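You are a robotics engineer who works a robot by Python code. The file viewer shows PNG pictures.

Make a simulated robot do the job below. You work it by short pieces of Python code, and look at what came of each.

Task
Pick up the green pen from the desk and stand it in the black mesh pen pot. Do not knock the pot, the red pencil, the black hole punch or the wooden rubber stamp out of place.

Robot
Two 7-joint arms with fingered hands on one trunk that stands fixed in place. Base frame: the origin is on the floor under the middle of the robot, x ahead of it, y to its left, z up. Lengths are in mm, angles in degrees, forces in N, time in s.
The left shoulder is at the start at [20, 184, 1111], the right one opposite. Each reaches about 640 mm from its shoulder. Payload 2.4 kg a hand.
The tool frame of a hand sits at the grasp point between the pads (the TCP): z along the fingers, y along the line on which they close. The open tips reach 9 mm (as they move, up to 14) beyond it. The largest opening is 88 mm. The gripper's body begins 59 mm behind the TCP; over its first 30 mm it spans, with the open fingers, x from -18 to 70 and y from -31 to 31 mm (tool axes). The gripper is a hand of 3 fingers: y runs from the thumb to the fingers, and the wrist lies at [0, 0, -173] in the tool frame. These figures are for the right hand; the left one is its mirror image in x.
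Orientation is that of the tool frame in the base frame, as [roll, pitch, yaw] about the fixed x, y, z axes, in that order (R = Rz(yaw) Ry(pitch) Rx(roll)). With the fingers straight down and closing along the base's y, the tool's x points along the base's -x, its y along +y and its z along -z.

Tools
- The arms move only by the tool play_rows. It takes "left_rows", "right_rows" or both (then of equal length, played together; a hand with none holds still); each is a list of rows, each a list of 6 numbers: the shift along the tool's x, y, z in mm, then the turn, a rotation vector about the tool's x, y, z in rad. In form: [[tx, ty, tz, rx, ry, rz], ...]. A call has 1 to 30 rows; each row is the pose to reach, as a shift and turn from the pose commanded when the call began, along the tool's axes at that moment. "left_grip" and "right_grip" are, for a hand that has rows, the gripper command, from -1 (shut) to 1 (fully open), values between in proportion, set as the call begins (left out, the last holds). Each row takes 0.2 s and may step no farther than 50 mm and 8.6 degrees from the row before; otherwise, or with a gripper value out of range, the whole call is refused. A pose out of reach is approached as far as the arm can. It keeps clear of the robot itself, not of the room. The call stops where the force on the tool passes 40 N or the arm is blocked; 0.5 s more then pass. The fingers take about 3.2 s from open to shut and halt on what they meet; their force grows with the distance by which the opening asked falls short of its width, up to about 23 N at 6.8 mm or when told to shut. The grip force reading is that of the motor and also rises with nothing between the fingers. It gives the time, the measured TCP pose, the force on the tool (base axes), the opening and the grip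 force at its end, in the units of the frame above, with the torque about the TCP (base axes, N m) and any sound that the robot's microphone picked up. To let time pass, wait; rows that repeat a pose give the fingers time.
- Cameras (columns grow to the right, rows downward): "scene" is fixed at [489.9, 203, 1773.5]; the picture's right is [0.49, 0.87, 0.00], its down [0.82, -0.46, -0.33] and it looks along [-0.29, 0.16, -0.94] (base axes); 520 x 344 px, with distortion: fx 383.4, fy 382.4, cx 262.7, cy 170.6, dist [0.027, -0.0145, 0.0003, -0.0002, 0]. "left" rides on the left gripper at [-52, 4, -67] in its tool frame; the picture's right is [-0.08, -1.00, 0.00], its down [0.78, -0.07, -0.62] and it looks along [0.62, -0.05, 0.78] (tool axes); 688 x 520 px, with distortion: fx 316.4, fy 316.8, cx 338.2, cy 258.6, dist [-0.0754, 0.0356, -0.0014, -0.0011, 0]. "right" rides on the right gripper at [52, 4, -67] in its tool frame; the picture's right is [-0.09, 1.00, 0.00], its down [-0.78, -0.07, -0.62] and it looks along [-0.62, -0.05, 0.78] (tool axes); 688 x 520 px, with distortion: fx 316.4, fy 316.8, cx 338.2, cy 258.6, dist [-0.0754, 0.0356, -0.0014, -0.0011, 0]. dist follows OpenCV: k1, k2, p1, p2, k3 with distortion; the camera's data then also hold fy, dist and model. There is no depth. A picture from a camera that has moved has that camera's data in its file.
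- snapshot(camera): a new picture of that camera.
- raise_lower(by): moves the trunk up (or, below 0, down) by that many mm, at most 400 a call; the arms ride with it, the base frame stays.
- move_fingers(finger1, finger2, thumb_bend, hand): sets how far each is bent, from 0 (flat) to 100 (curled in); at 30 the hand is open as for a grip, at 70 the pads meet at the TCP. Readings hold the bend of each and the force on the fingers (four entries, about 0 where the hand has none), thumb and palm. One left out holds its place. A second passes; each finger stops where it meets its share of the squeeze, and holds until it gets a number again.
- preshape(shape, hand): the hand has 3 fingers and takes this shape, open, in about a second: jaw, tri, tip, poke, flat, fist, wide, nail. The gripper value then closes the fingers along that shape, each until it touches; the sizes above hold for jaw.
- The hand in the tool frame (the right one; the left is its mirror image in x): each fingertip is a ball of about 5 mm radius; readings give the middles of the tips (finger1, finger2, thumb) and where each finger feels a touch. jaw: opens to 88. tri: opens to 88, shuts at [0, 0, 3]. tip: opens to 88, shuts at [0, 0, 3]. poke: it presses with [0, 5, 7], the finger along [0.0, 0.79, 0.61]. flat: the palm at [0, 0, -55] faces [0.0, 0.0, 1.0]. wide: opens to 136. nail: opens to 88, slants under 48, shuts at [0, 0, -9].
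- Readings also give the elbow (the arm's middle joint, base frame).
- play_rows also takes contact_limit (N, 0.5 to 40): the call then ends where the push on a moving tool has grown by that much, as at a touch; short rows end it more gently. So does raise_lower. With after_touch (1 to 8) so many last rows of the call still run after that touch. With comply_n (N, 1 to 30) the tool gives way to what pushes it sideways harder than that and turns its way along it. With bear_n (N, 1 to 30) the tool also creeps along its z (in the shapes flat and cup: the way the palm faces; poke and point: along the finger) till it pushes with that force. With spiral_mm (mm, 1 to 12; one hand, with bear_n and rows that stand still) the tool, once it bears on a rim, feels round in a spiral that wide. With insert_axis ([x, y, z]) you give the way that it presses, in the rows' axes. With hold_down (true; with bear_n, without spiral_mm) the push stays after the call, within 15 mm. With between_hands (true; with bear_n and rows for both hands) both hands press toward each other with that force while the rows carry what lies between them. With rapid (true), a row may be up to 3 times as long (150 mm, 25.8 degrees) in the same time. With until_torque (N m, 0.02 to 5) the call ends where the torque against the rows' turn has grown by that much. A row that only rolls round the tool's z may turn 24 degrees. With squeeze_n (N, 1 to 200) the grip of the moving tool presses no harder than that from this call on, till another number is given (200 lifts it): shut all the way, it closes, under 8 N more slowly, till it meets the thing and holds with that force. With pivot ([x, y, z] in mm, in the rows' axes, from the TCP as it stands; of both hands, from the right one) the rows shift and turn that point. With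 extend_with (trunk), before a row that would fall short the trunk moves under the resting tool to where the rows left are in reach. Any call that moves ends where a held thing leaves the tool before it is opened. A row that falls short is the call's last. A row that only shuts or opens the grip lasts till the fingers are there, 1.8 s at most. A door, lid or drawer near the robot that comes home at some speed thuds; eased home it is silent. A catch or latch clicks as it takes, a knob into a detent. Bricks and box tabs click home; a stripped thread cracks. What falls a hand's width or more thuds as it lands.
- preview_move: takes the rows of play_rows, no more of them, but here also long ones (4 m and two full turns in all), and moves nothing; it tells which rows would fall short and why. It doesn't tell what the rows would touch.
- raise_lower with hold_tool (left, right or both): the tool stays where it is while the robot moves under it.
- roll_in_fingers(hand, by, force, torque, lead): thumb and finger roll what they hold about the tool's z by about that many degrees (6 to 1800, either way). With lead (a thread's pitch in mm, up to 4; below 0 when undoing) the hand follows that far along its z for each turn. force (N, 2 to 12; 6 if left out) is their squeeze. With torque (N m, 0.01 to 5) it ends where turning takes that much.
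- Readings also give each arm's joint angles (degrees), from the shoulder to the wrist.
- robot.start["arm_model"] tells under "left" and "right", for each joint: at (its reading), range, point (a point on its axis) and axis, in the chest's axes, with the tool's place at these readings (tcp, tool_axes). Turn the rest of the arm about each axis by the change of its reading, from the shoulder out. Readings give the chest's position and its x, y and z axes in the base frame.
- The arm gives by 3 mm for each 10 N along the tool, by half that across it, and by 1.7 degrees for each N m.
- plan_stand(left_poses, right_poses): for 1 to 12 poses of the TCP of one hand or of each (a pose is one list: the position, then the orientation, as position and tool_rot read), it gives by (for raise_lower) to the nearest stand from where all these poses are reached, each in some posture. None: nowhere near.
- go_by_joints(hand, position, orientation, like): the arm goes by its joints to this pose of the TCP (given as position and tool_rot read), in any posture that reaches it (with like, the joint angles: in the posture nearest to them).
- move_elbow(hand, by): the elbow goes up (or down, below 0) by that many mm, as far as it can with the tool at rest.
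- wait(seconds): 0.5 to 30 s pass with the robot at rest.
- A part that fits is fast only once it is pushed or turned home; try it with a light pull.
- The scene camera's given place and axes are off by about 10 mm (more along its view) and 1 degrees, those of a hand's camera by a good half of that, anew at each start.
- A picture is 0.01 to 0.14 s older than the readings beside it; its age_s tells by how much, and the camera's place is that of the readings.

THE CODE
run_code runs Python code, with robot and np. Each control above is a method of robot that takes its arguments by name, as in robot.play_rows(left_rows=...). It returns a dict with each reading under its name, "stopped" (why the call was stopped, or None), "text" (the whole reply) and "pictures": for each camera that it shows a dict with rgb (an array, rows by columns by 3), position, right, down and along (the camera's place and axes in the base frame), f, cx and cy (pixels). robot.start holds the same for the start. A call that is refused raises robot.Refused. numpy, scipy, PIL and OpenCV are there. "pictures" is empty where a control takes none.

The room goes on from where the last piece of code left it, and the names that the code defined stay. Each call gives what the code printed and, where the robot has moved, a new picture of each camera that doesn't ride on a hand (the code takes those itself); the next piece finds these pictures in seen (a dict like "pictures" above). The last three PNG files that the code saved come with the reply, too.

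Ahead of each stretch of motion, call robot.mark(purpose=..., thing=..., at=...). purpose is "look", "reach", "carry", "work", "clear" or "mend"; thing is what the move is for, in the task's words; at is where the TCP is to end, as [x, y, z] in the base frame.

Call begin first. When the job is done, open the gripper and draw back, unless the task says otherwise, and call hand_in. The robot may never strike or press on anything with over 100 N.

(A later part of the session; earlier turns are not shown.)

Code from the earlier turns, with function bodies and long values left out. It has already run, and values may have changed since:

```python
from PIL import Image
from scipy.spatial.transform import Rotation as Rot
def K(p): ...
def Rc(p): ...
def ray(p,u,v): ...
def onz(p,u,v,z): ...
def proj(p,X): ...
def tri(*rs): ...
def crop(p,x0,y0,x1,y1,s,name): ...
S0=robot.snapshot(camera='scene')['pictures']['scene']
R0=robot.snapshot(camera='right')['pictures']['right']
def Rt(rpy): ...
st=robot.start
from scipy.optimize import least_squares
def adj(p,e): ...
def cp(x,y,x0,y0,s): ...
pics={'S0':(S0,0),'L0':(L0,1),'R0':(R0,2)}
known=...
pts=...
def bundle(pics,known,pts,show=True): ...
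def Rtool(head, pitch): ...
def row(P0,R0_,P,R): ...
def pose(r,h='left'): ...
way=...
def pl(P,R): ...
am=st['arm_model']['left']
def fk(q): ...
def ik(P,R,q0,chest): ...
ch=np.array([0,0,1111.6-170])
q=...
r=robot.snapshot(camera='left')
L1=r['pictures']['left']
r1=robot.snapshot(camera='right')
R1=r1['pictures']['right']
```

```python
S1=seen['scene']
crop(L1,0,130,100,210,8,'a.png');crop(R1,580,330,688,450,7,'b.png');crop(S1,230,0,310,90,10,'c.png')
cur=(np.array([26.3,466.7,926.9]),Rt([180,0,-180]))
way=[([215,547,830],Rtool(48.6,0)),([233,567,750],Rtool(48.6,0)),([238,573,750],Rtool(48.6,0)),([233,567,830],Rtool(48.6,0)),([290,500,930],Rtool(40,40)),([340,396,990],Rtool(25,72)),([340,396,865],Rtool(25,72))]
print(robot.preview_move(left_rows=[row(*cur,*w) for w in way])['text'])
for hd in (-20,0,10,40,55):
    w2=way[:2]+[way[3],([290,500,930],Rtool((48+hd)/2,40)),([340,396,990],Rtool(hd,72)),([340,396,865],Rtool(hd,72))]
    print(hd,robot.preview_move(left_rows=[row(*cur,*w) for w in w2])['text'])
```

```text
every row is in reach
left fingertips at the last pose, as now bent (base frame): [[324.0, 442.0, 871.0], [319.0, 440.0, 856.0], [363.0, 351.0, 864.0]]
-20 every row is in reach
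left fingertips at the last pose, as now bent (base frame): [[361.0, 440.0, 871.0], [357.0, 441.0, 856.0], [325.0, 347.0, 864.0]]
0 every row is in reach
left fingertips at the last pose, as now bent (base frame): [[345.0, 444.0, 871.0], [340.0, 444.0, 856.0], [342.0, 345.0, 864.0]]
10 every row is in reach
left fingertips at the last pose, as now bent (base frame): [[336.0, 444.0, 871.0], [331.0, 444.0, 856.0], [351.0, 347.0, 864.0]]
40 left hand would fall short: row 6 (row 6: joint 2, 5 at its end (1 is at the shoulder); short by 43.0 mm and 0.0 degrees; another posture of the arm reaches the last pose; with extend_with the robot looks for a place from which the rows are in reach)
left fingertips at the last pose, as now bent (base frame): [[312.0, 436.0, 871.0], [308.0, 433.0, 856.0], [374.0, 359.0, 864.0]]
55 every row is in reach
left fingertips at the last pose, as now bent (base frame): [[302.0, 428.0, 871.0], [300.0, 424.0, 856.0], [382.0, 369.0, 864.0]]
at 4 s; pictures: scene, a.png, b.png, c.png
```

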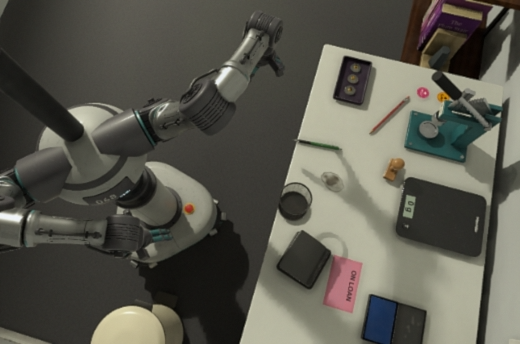

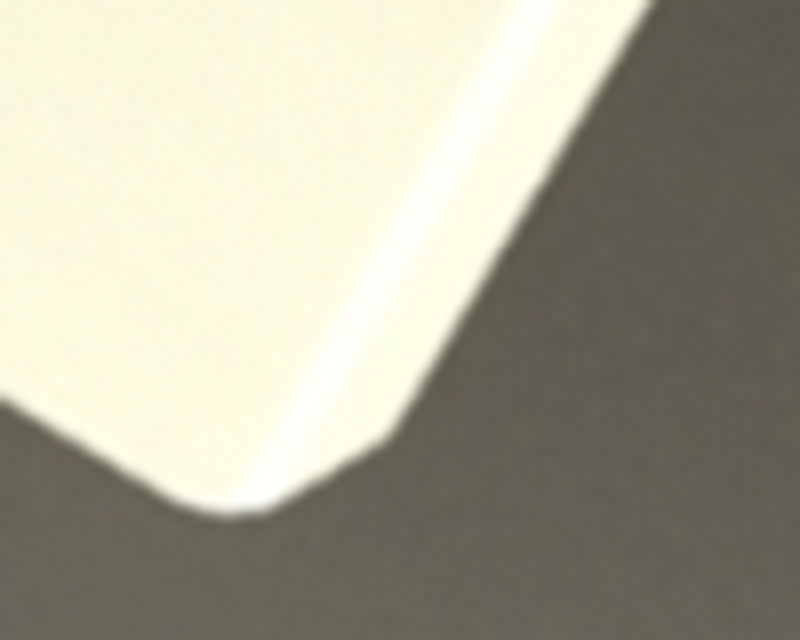

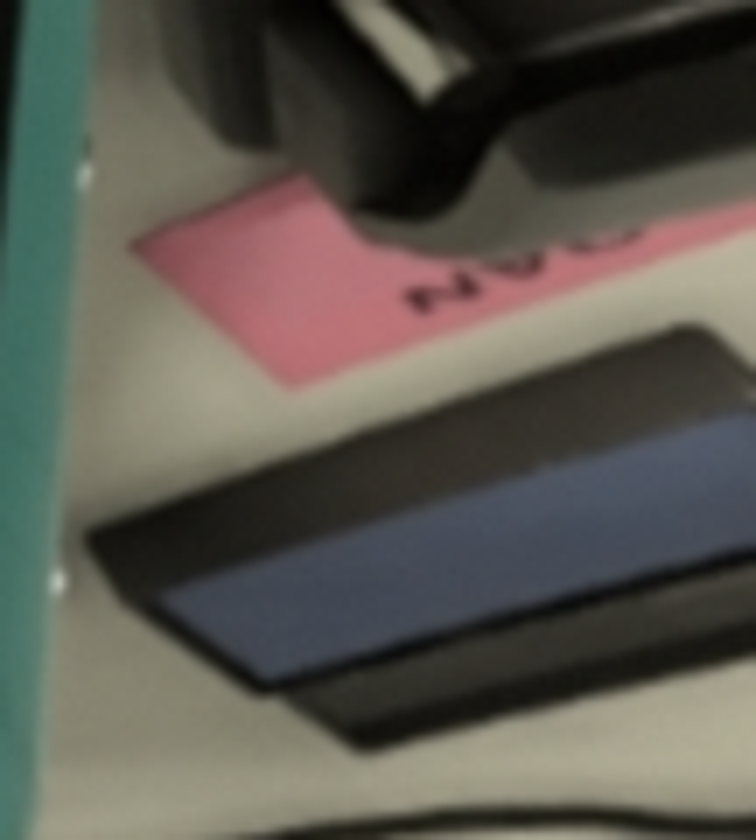

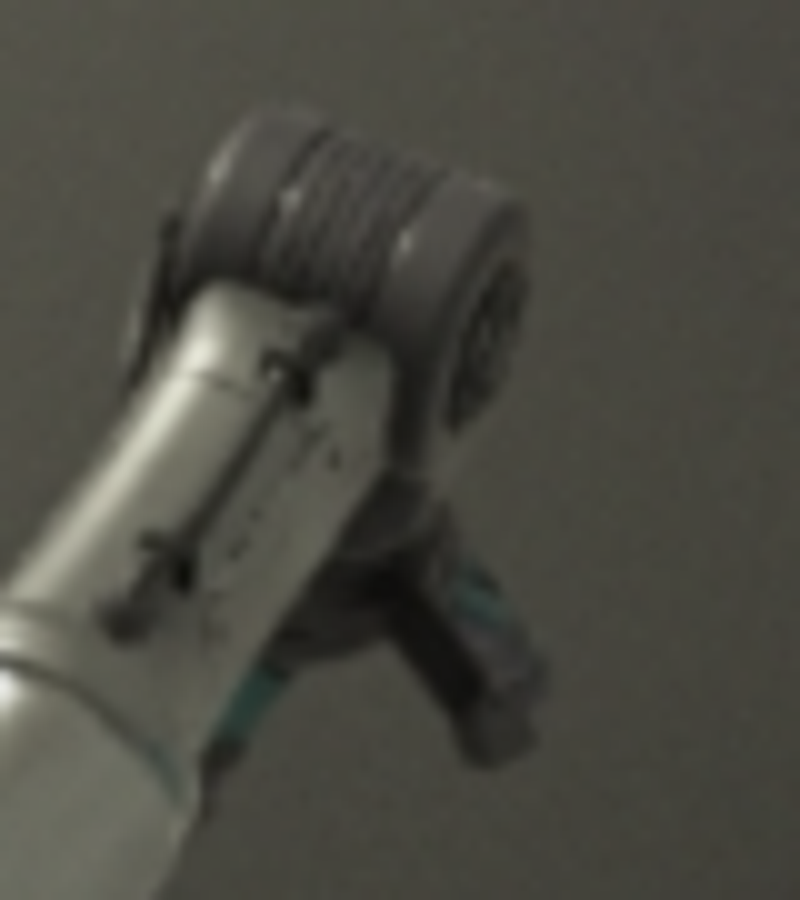

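```python
pics.update({'L1':(L1,1),'R1':(R1,2),'S1':(S1,0)})
pts['corner'][2]['L1']=cp(218,516,0,130,8)
pts['button'][2]['L1']=(525.5,40)
pts['note2']=(0,.5,{'S0':cp(554,680,260,200,6),'R1':cp(291,393,580,330,7)})
pts['note3']=(0,.5,{'S0':cp(379,627,260,200,6),'R1':cp(128,246,580,330,7)})
E,zd,X,s=bundle(pics,known,pts)
S=adj(S0,E[0])
tip=onz(S,*cp(275,196,265,120,10),zd+5);end=onz(S,*cp(772,295,265,120,10),zd+5);print(tip,end)
from scipy.spatial.transform import Slerp
def ease(t): return t*t*(3-2*t)
def brief(r):
    for k in r:
        if k.startswith('left_') or k in('stopped','time_s','chest position','sound'): print(k,r[k])
    print([l for l in r['text'].split('\n') if not l.startswith(('left_','right_','chest','trunk','time_s'))])
assert 735<zd<770
u=(end-tip)/np.linalg.norm(end-tip);G=tip+u*110;H=np.r_[G[:2],zd+75];QH=Rtool(48.6,0)
sl=Slerp([0,1],Rot.from_matrix([cur[1],QH]))
C1=np.r_[cur[0][:2]*.2+H[:2]*.8,cur[0][2]-30]
rows=[]
N=12
for i in range(1,N+1):
    t=ease(i/N);P=(1-t)**2*cur[0]+2*t*(1-t)*C1+t*t*H
    rows.append(row(*cur,P,sl(t).as_matrix()))
robot.mark(purpose='reach',thing='green pen',at=[float(G[0]),float(G[1]),float(zd)])
r=robot.play_rows(left_rows=rows,left_grip=-0.48);brief(r);cur=(H,QH);print(H);r2=r
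L2=robot.snapshot(camera='left')['pictures']['left'];Image.fromarray(L2['rgb']).resize((1376,1040),Image.BICUBIC).save('a.png')
```

```text
cost 8.081270295480968 desk 756.8755403861846 4.136791218564567
[[-4.16, -0.43, -4.99, -1.57, 0.27, -0.21], [-3.11, 3.35, -2.04, -0.75, -0.62, 0.08], [-0.88, 1.18, 0.86, 0.08, 0.01, 0.11]]
[[5.52, 5.7, 3.28, 0.39, 0.39, 0.23], [3.48, 3.05, 3.97, 0.28, 0.36, 0.34], [3.16, 3.37, 4.04, 0.37, 0.29, 0.35]]
corner [-69.2 736.7 757.4] [3.9 4.7 4.1]
pin [ 50.3 773.  764.2] [3.6 5.  5.3]
tray [  3.4 757.9 770.6] [4.1 5.9 7.3]
button [ 58.1 107.  258.8] [ 5.7  6.5 13.5]
note [547.8 467.8 756.8] [3.1 3.  4.2]
O [558.1 433.4 756.9] [3.1 2.9 4.2]
pad [720.3 540.9 762.6] [4.2 4.1 5.7]
note2 [637.3 377.3 757. ] [3.5 2.9 4.1]
note3 [584.1 324.4 756.8] [3.2 2.6 4.1]
[162.6 483.7 761.9] [257.3 591.5 761.9]
stopped None
time_s 6.4
left_position [236.3, 563.8, 830.1]
left_tool_rot [179.9, 0.0, -131.6]
left_wrist_force [0.2, 0.8, 0.5]
left_ft_torque [0.01, -0.01, 0.03]
left_grip_width 23.5
left_grip_force 0.2
left_shape nail
left_bend [65.0, 65.0, 43.0]
left_finger forces [0.0, 0.0, 0.1, 0.1, 0.0, 0.0]
left_fingertips [[-7.6, 16.4, -8.8], [8.2, 16.1, -7.9], [0.7, -18.2, -9.1]]
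left_joint angles [112.6, 36.7, -84.8, 46.9, 63.9, -89.0, 55.9]
left_elbow [183.4, 346.9, 997.6]
chest position [-0.5, 1.6, 931.1]
["left joints allow a turn about the tool's z of: [240.0, -120.0]"]
[235.2 566.3 831.9]
at 6 s; pictures: scene, a.png
```

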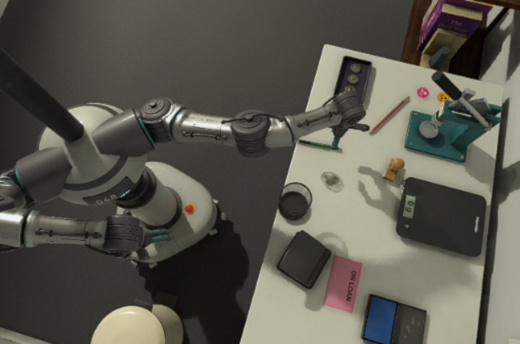

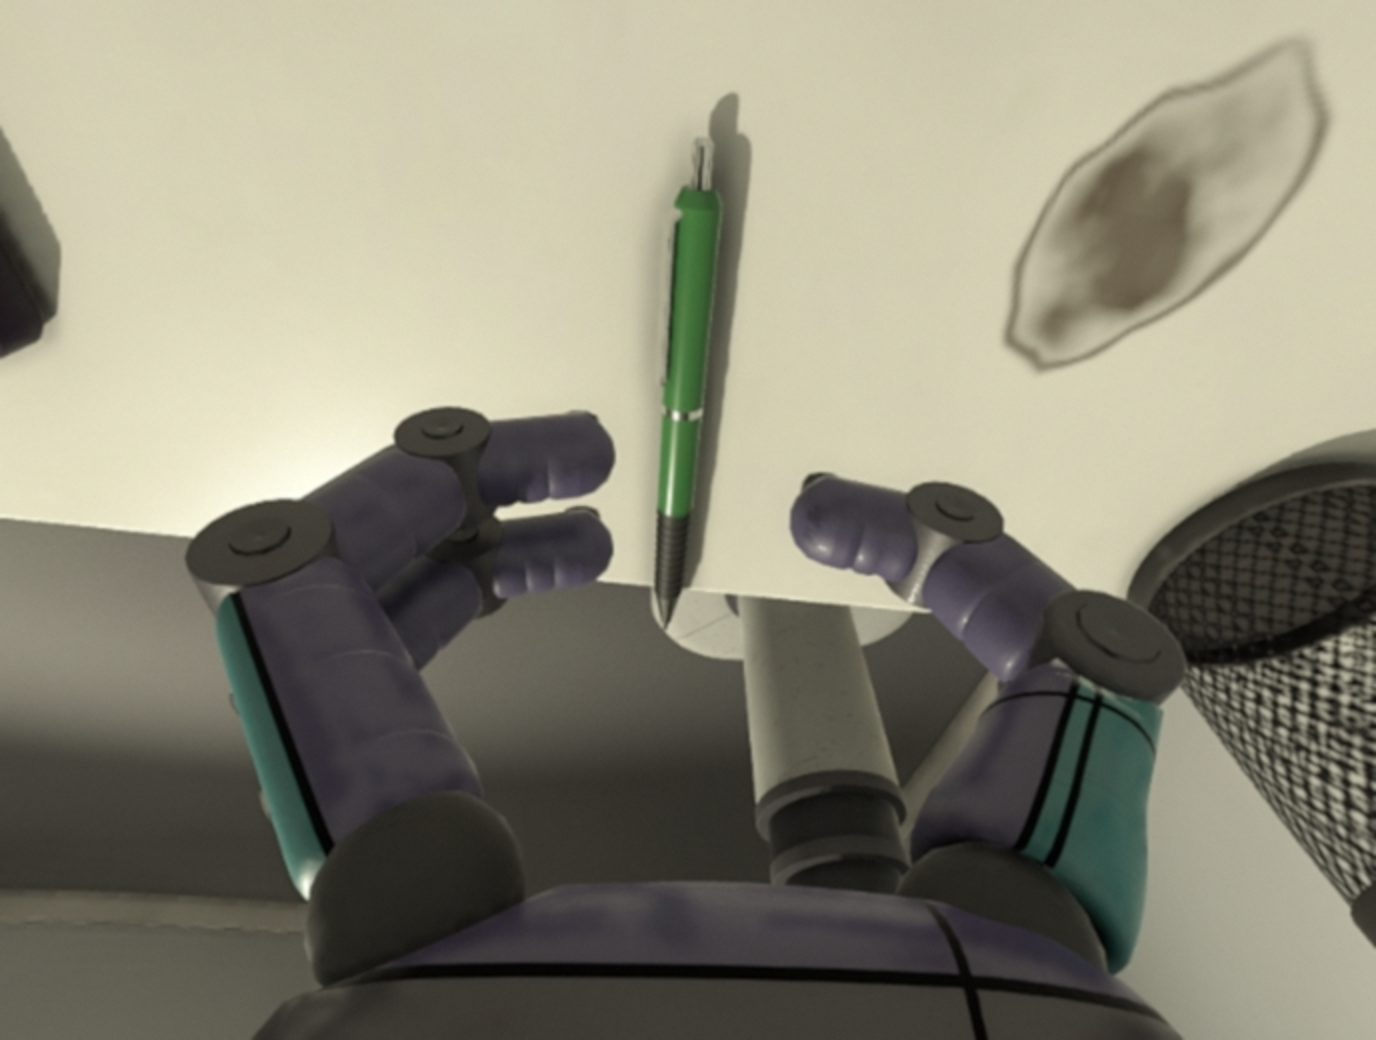

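```python
P2,Q2=pose(r2);T=P2+np.array(r2['left_fingertips'])@Q2.T
print(proj(L2,T),proj(adj(L2,E[1]),T))
crop(L2,270,50,430,330,5,'a.png');crop(seen['scene'],285,125,365,200,12,'b.png');crop(L2,490,10,688,490,3,'c.png')
```

```text
[[275.8 250.4]
 [279.8 296.2]
 [415.1 286.7]] [[294.  232.4]
 [296.2 278.8]
 [428.8 268.8]]
at 6 s; pictures: a.png, b.png, c.png
```

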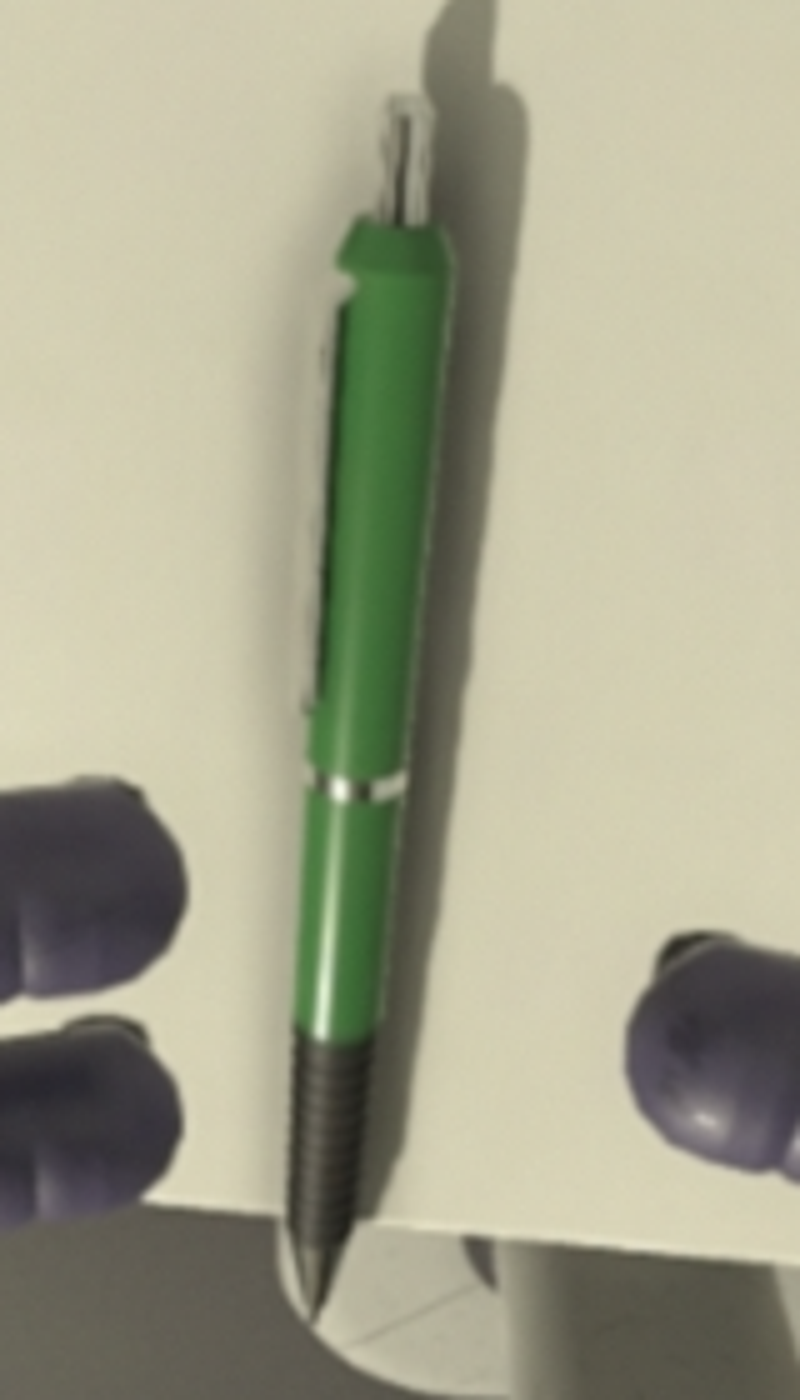

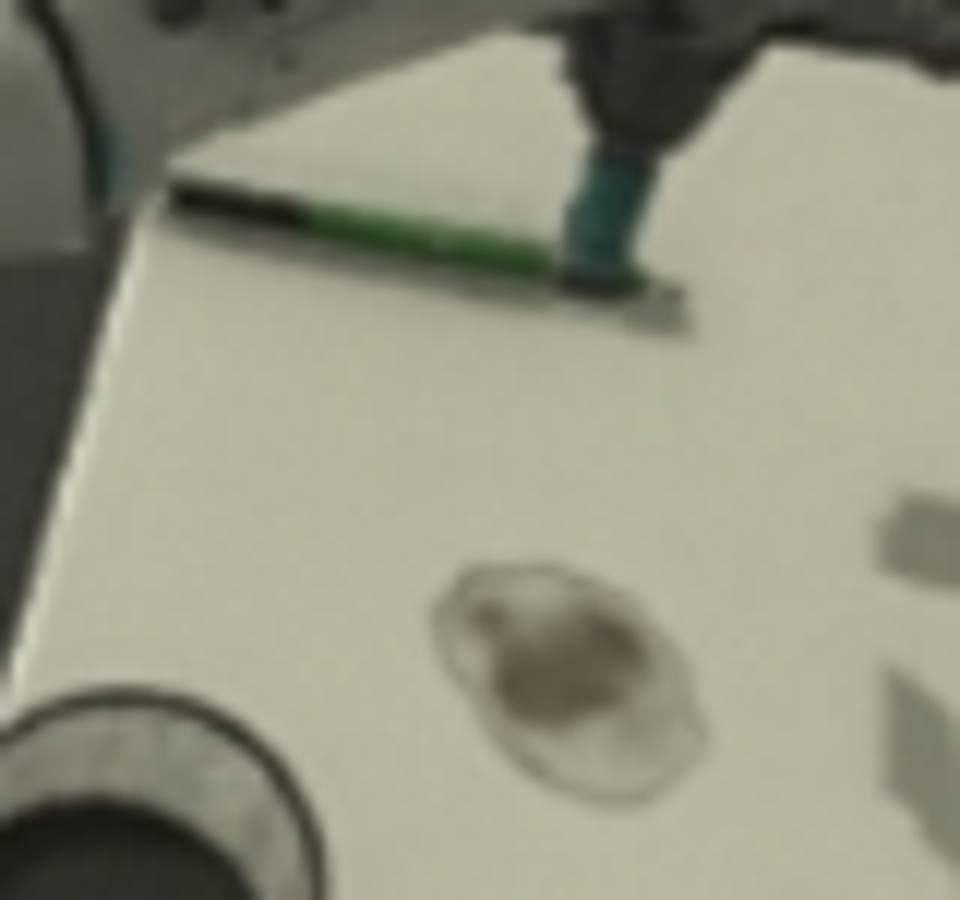

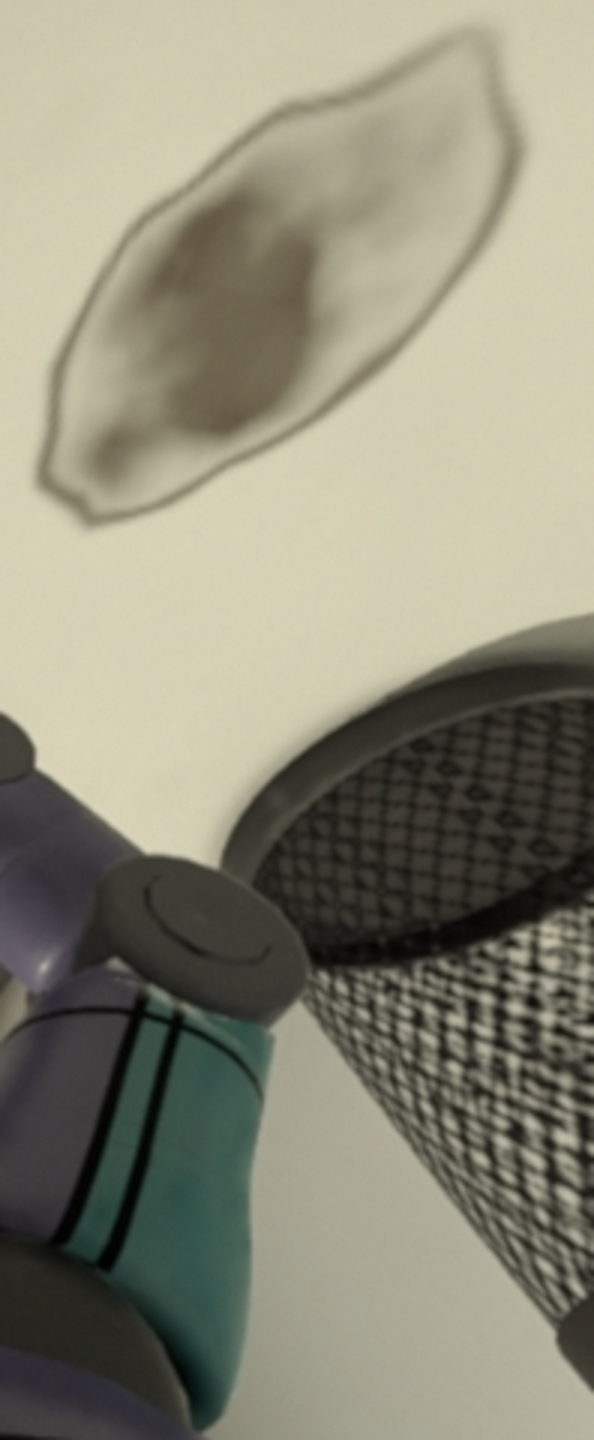

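```python
pics['L2']=(L2,1)
T0=np.array(st['left_position'])+np.array(st['left_fingertips'])@Rt(st['left_tool_rot']).T
known2=known+[('L2',T[0],(285,227),3),('L2',T[1],(286.5,274),3),('L2',T[2],(417.5,260.5),3),('L0',T0[0],(174,195),4),('L0',T0[1],(187,241),4),('L0',T0[2],(513,243),4)]
pts['ptip']=(5.3,1,{'S0':cp(275,196,265,120,10),'L2':cp(312,1325,270,50,5)})
pts['pend']=(5.3,1,{'S0':cp(772,295,265,120,10),'L2':cp(409,98,270,50,5)})
pts['pgrip']=(9,1,{'S0':cp(458,231,265,120,10),'L2':cp(335,1042,270,50,5)})
pts['pgreen']=(7,1,{'S0':cp(741,284,265,120,10),'L2':cp(400,224,270,50,5)})
pts['stain']=(0,.3,{'S0':cp(607,566,265,120,10),'L2':cp(112,458,490,10,3)})
E,zd,X,s=bundle(pics,known2,pts)
A=adj(L2,E[1]);S=adj(S0,E[0])
f=lambda x,y,h=5.3: onz(A,*cp(x,y,270,50,5),zd+h)
for n,xy in dict(tip=(312,1325),cone=(322,1230),grip=(336,1035),ring=(357,780),sh=(396,265),gend=(400,222),end=(409,98)).items():
    print(n,f(*xy),Q2.T@(f(*xy)-P2))
print('dia',np.linalg.norm(f(306,775)-f(408,783)),np.linalg.norm(f(336,262)-f(456,270)),'with clip',np.linalg.norm(f(318,400)-f(444,410)))
# pot fit
def circ(c,z,rad,n=720):
    t=np.linspace(0,2*np.pi,n);return np.c_[c[0]+rad*np.cos(t),c[1]+rad*np.sin(t),np.full(n,z)]
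Rr=adj(R0,E[2])
obs_b=[(S,cp(*p,265,120,10)) for p in[(139,860),(165,950),(220,997),(285,1010),(350,992)]]+[(Rr,cp(*p,540,20,5)) for p in[(338,500),(372,385),(480,270),(600,212),(700,198)]]+[(A,cp(*p,490,10,3)) for p in[(222,860),(290,762),(400,697),(540,663)]]
obs_t=[(S,cp(*p,265,120,10)) for p in[(305,628),(420,680),(467,785),(440,875),(305,945),(195,672)]]+[(Rr,cp(*p,540,20,5)) for p in[(680,630),(700,560),(700,695)]]
def rs(x):
    return [np.min(np.linalg.norm(proj(c,circ(x[:2],zd,x[2],3000))-uv,axis=1))/(.5 if c is S else 1.5) for c,uv in obs_b]+[np.min(np.linalg.norm(proj(c,circ(x[:2],zd+x[4],x[3],3000))-uv,axis=1))/(.5 if c is S else 1.5) for c,uv in obs_t]
sp=least_squares(rs,[331,388,40,40,92],diff_step=1e-3);print('pot',sp.x,sp.fun)
```

```text
cost 14.272975324377319 desk 760.7361149311047 1.509211234096841
[[-3.95, 1.9, -4.1, -1.4, 0.22, -0.16], [-0.99, 5.03, -5.27, -0.79, -0.7, 0.11], [-0.86, 2.13, -1.19, -0.03, 0.01, 0.08]]
[[4.33, 4.59, 2.82, 0.29, 0.27, 0.2], [0.64, 0.53, 1.07, 0.25, 0.29, 0.23], [3.1, 3.09, 3.54, 0.34, 0.28, 0.33]]
corner [-68.2 735.1 761.3] [1.9 2.6 2.1]
pin [ 51.3 771.  768.4] [2.  3.1 3.6]
tray [  4.5 755.9 774.9] [2.5 4.4 6.1]
button [ 57.9 107.9 267.3] [4.3 4.8 9.1]
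note [546.5 466.2 760.7] [1.9 2.2 1.6]
O [556.7 432.  760.8] [1.9 2.2 1.6]
pad [717.7 538.4 767.3] [2.5 3.1 3.3]
note2 [635.3 376.  760.8] [2.3 2.2 1.6]
note3 [582.3 323.2 760.6] [2.2 2.  1.6]
ptip [163.8 482.1 766. ] [1.3 1.4 1.6]
pend [257.1 589.4 766. ] [0.7 0.8 1.8]
pgrip [197.8 521.1 769.8] [1.  1.2 1.7]
pgreen [251.4 582.9 767.8] [0.7 0.8 1.8]
stain [301.5 507.5 760.7] [1.  1.4 1.5]
tip [164.  482.2 766. ] [109.1  -0.2  64.1]
cone [176.  495.6 766. ] [91.  -0.3 64.1]
grip [196.4 519.4 766. ] [59.7  0.2 64.1]
ring [217.8 544.  766. ] [27.1  0.5 64.1]
sh [249.1 580.3 766. ] [-20.8   1.2  64.1]
gend [251.3 582.7 766. ] [-24.1   1.2  64.1]
end [257.1 589.4 766. ] [-32.9   1.4  64.1]
dia 10.168714838956985 9.785069519768914 with clip 10.805570952296266
pot [330.7 385.2  40.1  39.5  91.5] [1.5 0.6 0.1 0.2 0.7 0.5 1.4 1.5 0.5 0.4 1.3 0.2 0.2 1.2 0.4 0.4 0.2 0.1
 1.2 0.2 0.3 0.4 0.9]
at 6 s; pictures: none, as the robot has not moved
```

```python
tip=f(312,1325);end=f(409,98);u=(end-tip)/np.linalg.norm(end-tip)
QG=Rtool(49.0,0);G=tip+u*111+QG[:,1]*0.6;G[2]=zd+4.5
def line(c,P,R,N):
    sl=Slerp([0,1],Rot.from_matrix([c[1],R]))
    return [row(*c,c[0]+(np.array(P)-c[0])*ease(i/N),sl(ease(i/N)).as_matrix()) for i in range(1,N+1)]
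rows=line((P2,Q2),G,QG,6)
print(G,robot.preview_move(left_rows=rows)['text'])
robot.mark(purpose='reach',thing='green pen',at=[float(G[0]),float(G[1]),float(zd-2)])
r=robot.play_rows(left_rows=rows);brief(r);r3=r
L3=robot.snapshot(camera='left')['pictures']['left'];Image.fromarray(L3['rgb']).resize((1376,1040),Image.BICUBIC).save('a.png')
```

```text
[236.3 566.4 765.2] every row is in reach
left fingertips at the last pose, as now bent (base frame): [[227.0, 585.0, 776.0], [217.0, 573.0, 776.0], [248.0, 557.0, 776.0]]
stopped None
time_s 8.1
left_position [234.5, 567.5, 764.6]
left_tool_rot [179.9, 0.0, -130.5]
left_wrist_force [0.4, -0.1, -0.5]
left_ft_torque [-0.01, 0.0, 0.0]
left_grip_width 23.5
left_grip_force 0.0
left_shape nail
left_bend [65.0, 65.0, 43.0]
left_finger forces [0.0, 0.0, 0.0, 0.1, 0.1, 0.1]
left_fingertips [[-7.6, 16.4, -8.8], [8.2, 16.1, -7.9], [0.7, -18.2, -9.1]]
left_joint angles [102.5, 37.8, -77.7, 49.7, 69.2, -81.5, 54.6]
left_elbow [190.1, 348.6, 962.4]
chest position [0.5, -0.2, 929.6]
["left joints allow a turn about the tool's z of: [240.0, -120.0]"]
at 8 s; pictures: scene, a.png
```

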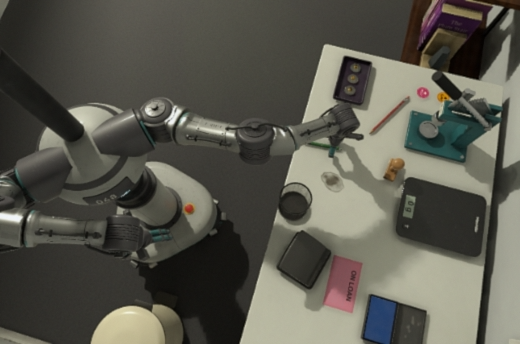

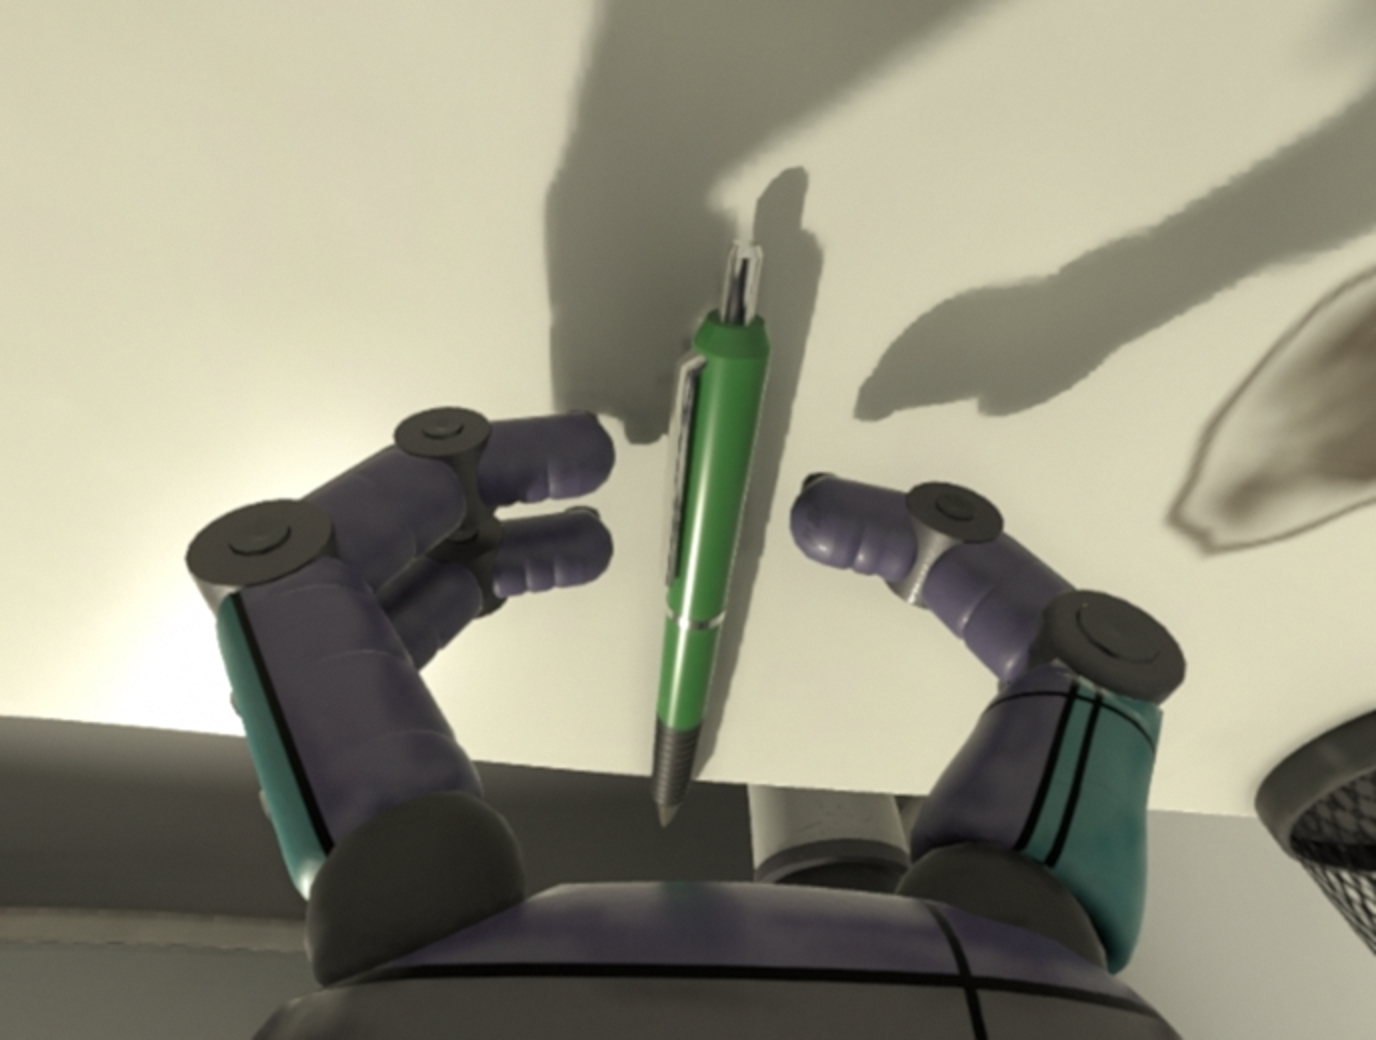

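```python
P3,Q3=pose(r3);A3=adj(L3,E[1])
g=lambda x,y: Q3.T@(onz(A3,x/2-.5,y/2-.5,zd+5)-P3)
print(g(665,826),g(695,617),g(732,345),g(746,243))
print(tri(ray(A3,746/2-.5,243/2-.5),ray(A,*cp(409,98,270,50,5))),tri(ray(A3,665/2-.5,826/2-.5),ray(A,*cp(312,1325,270,50,5))))
rows=[[0,-1.0,3,0,0,0],[0,-1.6,5,0,0,0]]+[[0,-1.6,5+1.2*i,0,0,0] for i in range(1,9)]
r=robot.play_rows(left_rows=rows,contact_limit=3);brief(r);r4=r
L4=robot.snapshot(camera='left')['pictures']['left'];Image.fromarray(L4['rgb']).resize((1376,1040),Image.BICUBIC).save('a.png')
```

```text
[110.9  -1.3  -1.1] [30.1 -1.6 -1.1] [-19.8  -1.7  -1.1] [-32.   -1.8  -1.1]
(array([256.3, 588.5, 758.1]), [np.float64(0.305054941813758), np.float64(0.3050549418136916)]) (array([163.4, 481.9, 765.5]), [np.float64(0.2257546867207739), np.float64(0.22575468672077353)])
stopped stopped in row 9 (left hand): the force on the tool changed by as much as was asked; the commanded pose now lies on the row's line, as far along as the tool got
time_s 10.4
left_position [236.9, 567.4, 757.0]
left_tool_rot [179.8, 0.1, -130.5]
left_wrist_force [-0.1, -0.6, 3.6]
left_ft_torque [0.03, 0.02, 0.0]
left_grip_width 23.0
left_grip_force 0.0
left_shape nail
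left_bend [65.0, 65.0, 43.0]
left_finger forces [1.0, 1.0, 0.0, 0.1, 0.3, 0.0]
left_fingertips [[-7.6, 16.4, -8.8], [8.2, 16.1, -7.9], [0.7, -18.2, -9.1]]
left_touch [[-8.5, 13.3, -2.9], [8.0, 14.2, -3.0], [0.1, -16.6, -2.7]]
left_joint angles [101.1, 37.9, -76.0, 49.3, 69.4, -80.3, 55.0]
left_elbow [190.3, 348.2, 955.5]
chest position [0.4, -0.4, 929.6]
["left joints allow a turn about the tool's z of: [240.0, -120.0]", "stopped in row 9 (left hand): the force on the tool changed by as much as was asked; the commanded pose now lies on the row's line, as far along as the tool got"]
at 10 s; pictures: scene, a.png
```

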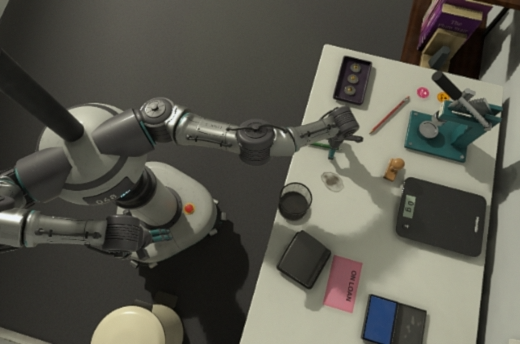

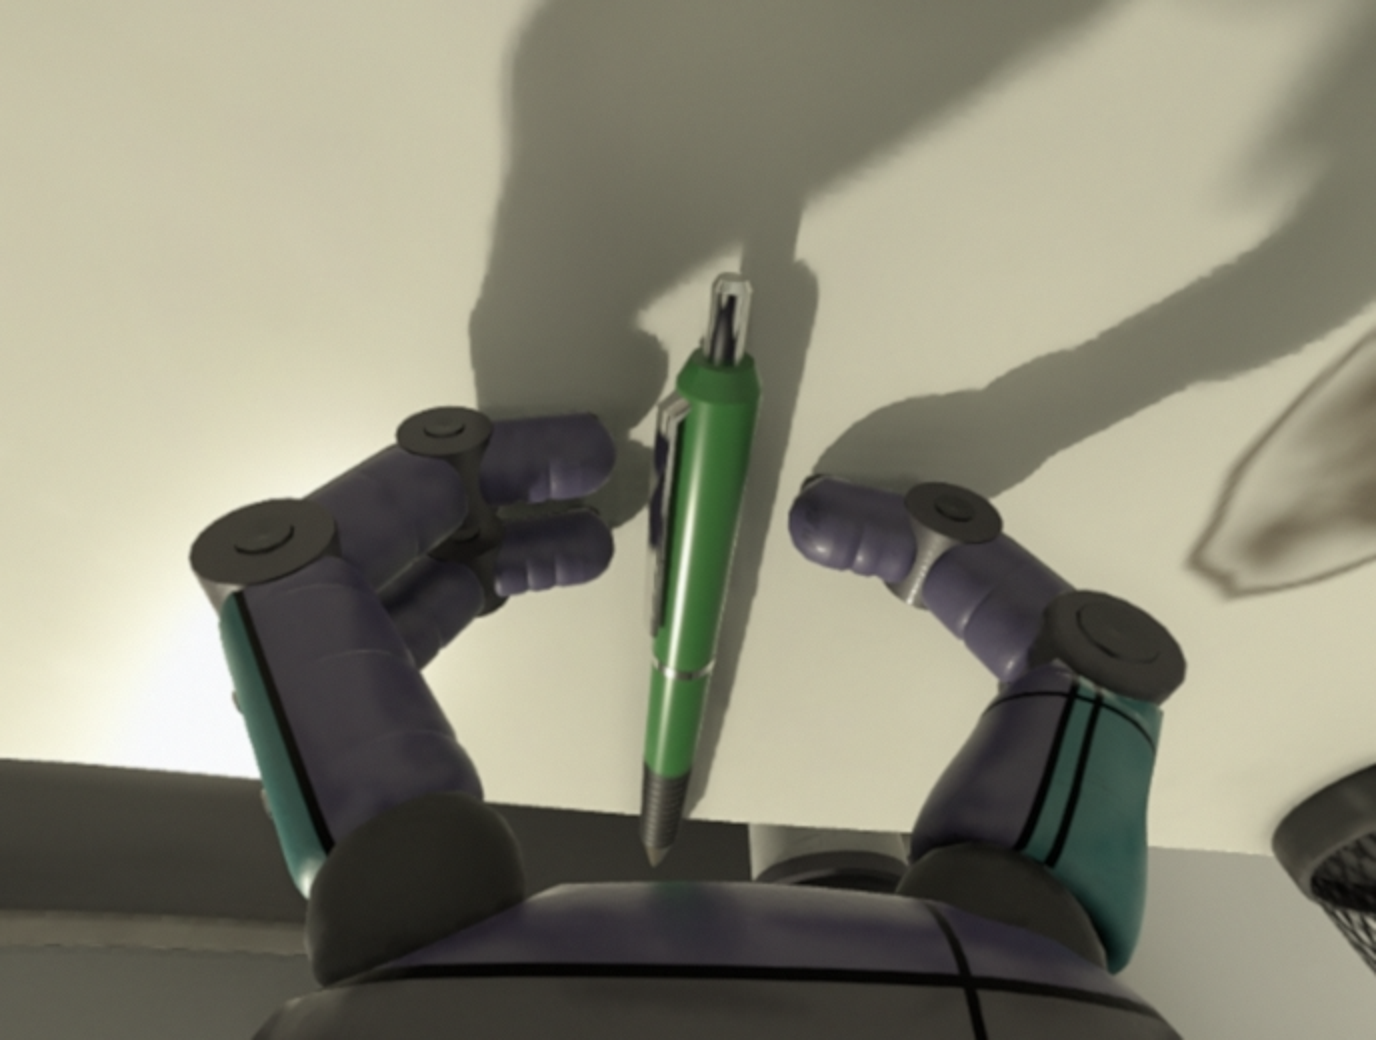

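```python
r=robot.play_rows(left_rows=[[0,0,0,0,0,0]]*2,left_grip=-1,squeeze_n=6,bear_n=3);brief(r);r5=r
L5=robot.snapshot(camera='left')['pictures']['left'];Image.fromarray(L5['rgb']).resize((1376,1040),Image.BICUBIC).save('a.png')
```

```text
stopped None
time_s 12.0
left_position [237.0, 566.7, 756.2]
left_tool_rot [179.9, 0.0, -130.5]
left_wrist_force [-1.5, 0.3, 2.0]
left_mean force [0.04, -0.42, 1.55]
left_ft_torque [0.01, 0.02, 0.0]
left_grip_width 6.5
left_grip_force 6.0
left_shape nail
left_bend [74.0, 74.0, 98.0]
left_finger forces [3.1, 3.0, 0.1, 0.0, 4.5, 0.0]
left_fingertips [[-7.9, 7.0, -8.9], [8.4, 6.9, -8.6], [0.0, -9.7, -9.8]]
left_touch [[-7.9, 3.8, -7.3], [7.9, 4.2, -7.8], [0.3, -7.4, -10.3]]
left_joint angles [101.0, 38.0, -75.9, 49.1, 69.4, -80.3, 55.1]
left_elbow [189.7, 351.7, 957.8]
chest position [0.5, -0.4, 929.6]
["left joints allow a turn about the tool's z of: [240.0, -120.0]"]
at 12 s; pictures: scene, a.png
```

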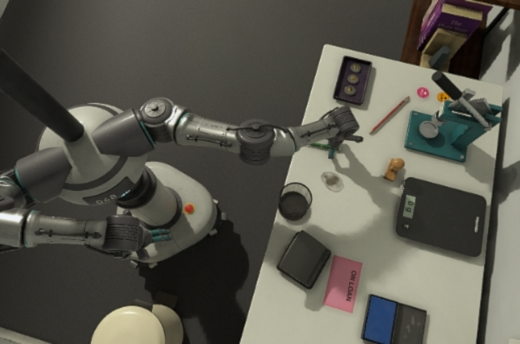

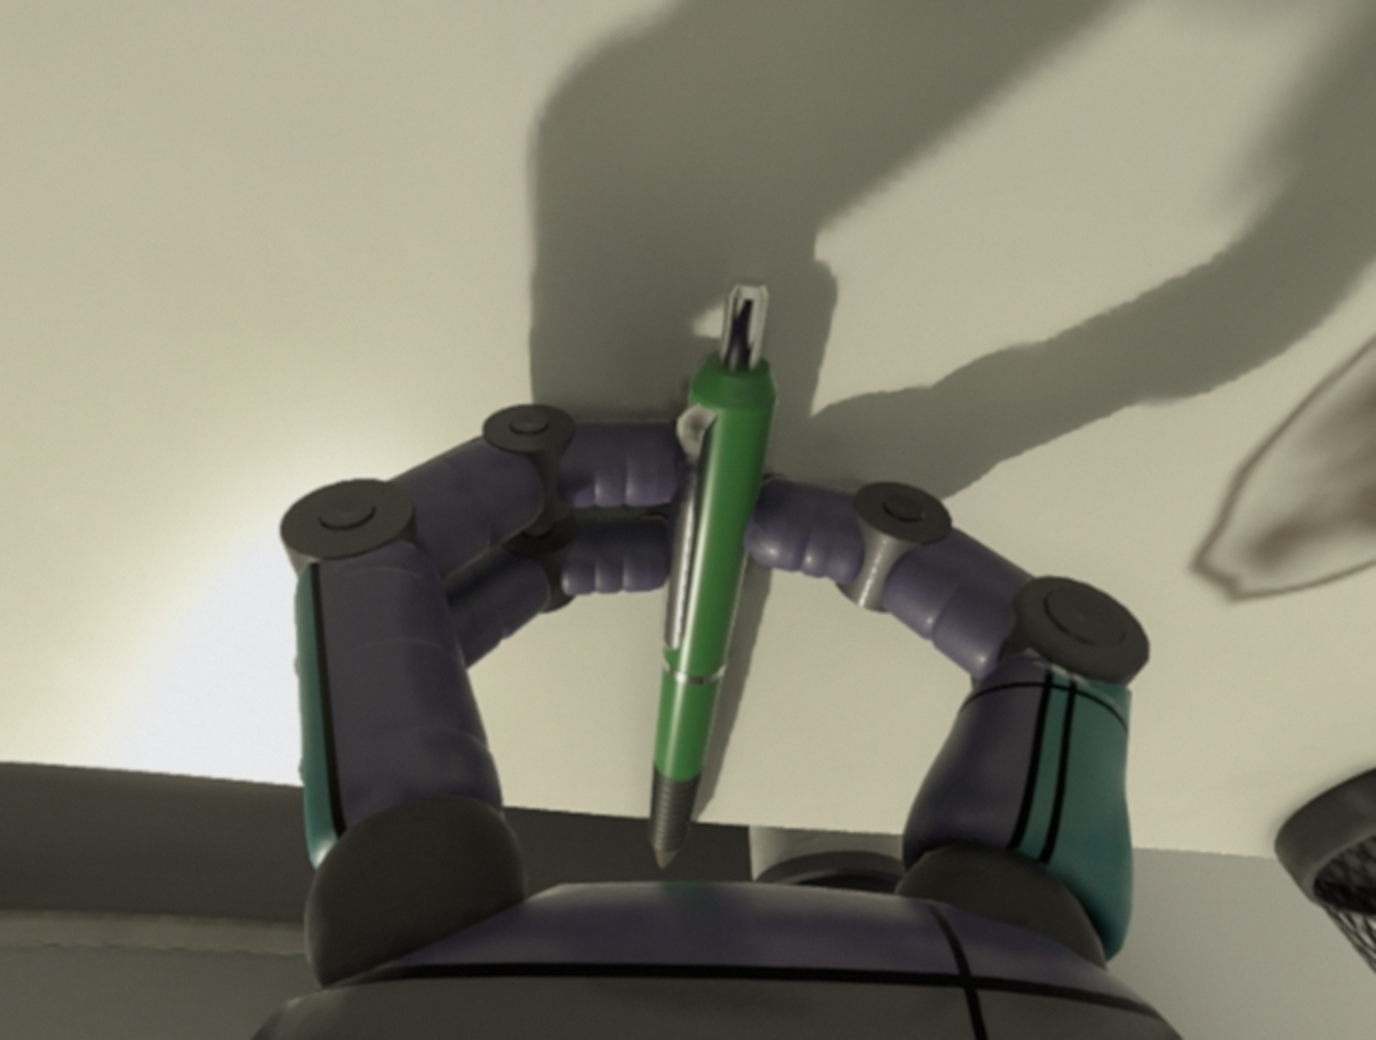

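```python
robot.mark(purpose='carry',thing='green pen',at=[350,390,868])
r=robot.play_rows(left_rows=[[0,0,-z,0,0,0] for z in (5,13,21,29,37)]);brief(r);r6=r
L6=robot.snapshot(camera='left')['pictures']['left'];Image.fromarray(L6['rgb']).resize((1376,1040),Image.BICUBIC).save('a.png')
```

```text
stopped None
time_s 13.4
left_position [235.7, 568.2, 791.6]
left_tool_rot [179.9, 0.1, -130.5]
left_wrist_force [-0.4, -0.1, -0.1]
left_ft_torque [0.0, -0.03, -0.03]
left_grip_width 5.8
left_grip_force 5.7
left_shape nail
left_bend [74.0, 74.0, 98.0]
left_finger forces [2.5, 2.6, 0.0, 0.1, 4.9, 0.1]
left_fingertips [[-7.9, 7.0, -8.9], [8.4, 6.9, -8.6], [0.0, -9.7, -9.8]]
left_touch [[-7.1, 3.1, -9.0], [7.4, 2.9, -9.0], [-0.2, -7.2, -10.0]]
left_joint angles [106.8, 37.8, -80.1, 48.0, 66.4, -84.3, 55.9]
left_elbow [183.1, 354.4, 978.7]
chest position [0.5, -0.2, 929.6]
["left joints allow a turn about the tool's z of: [240.0, -110.0]"]
at 13 s; pictures: scene, a.png
```

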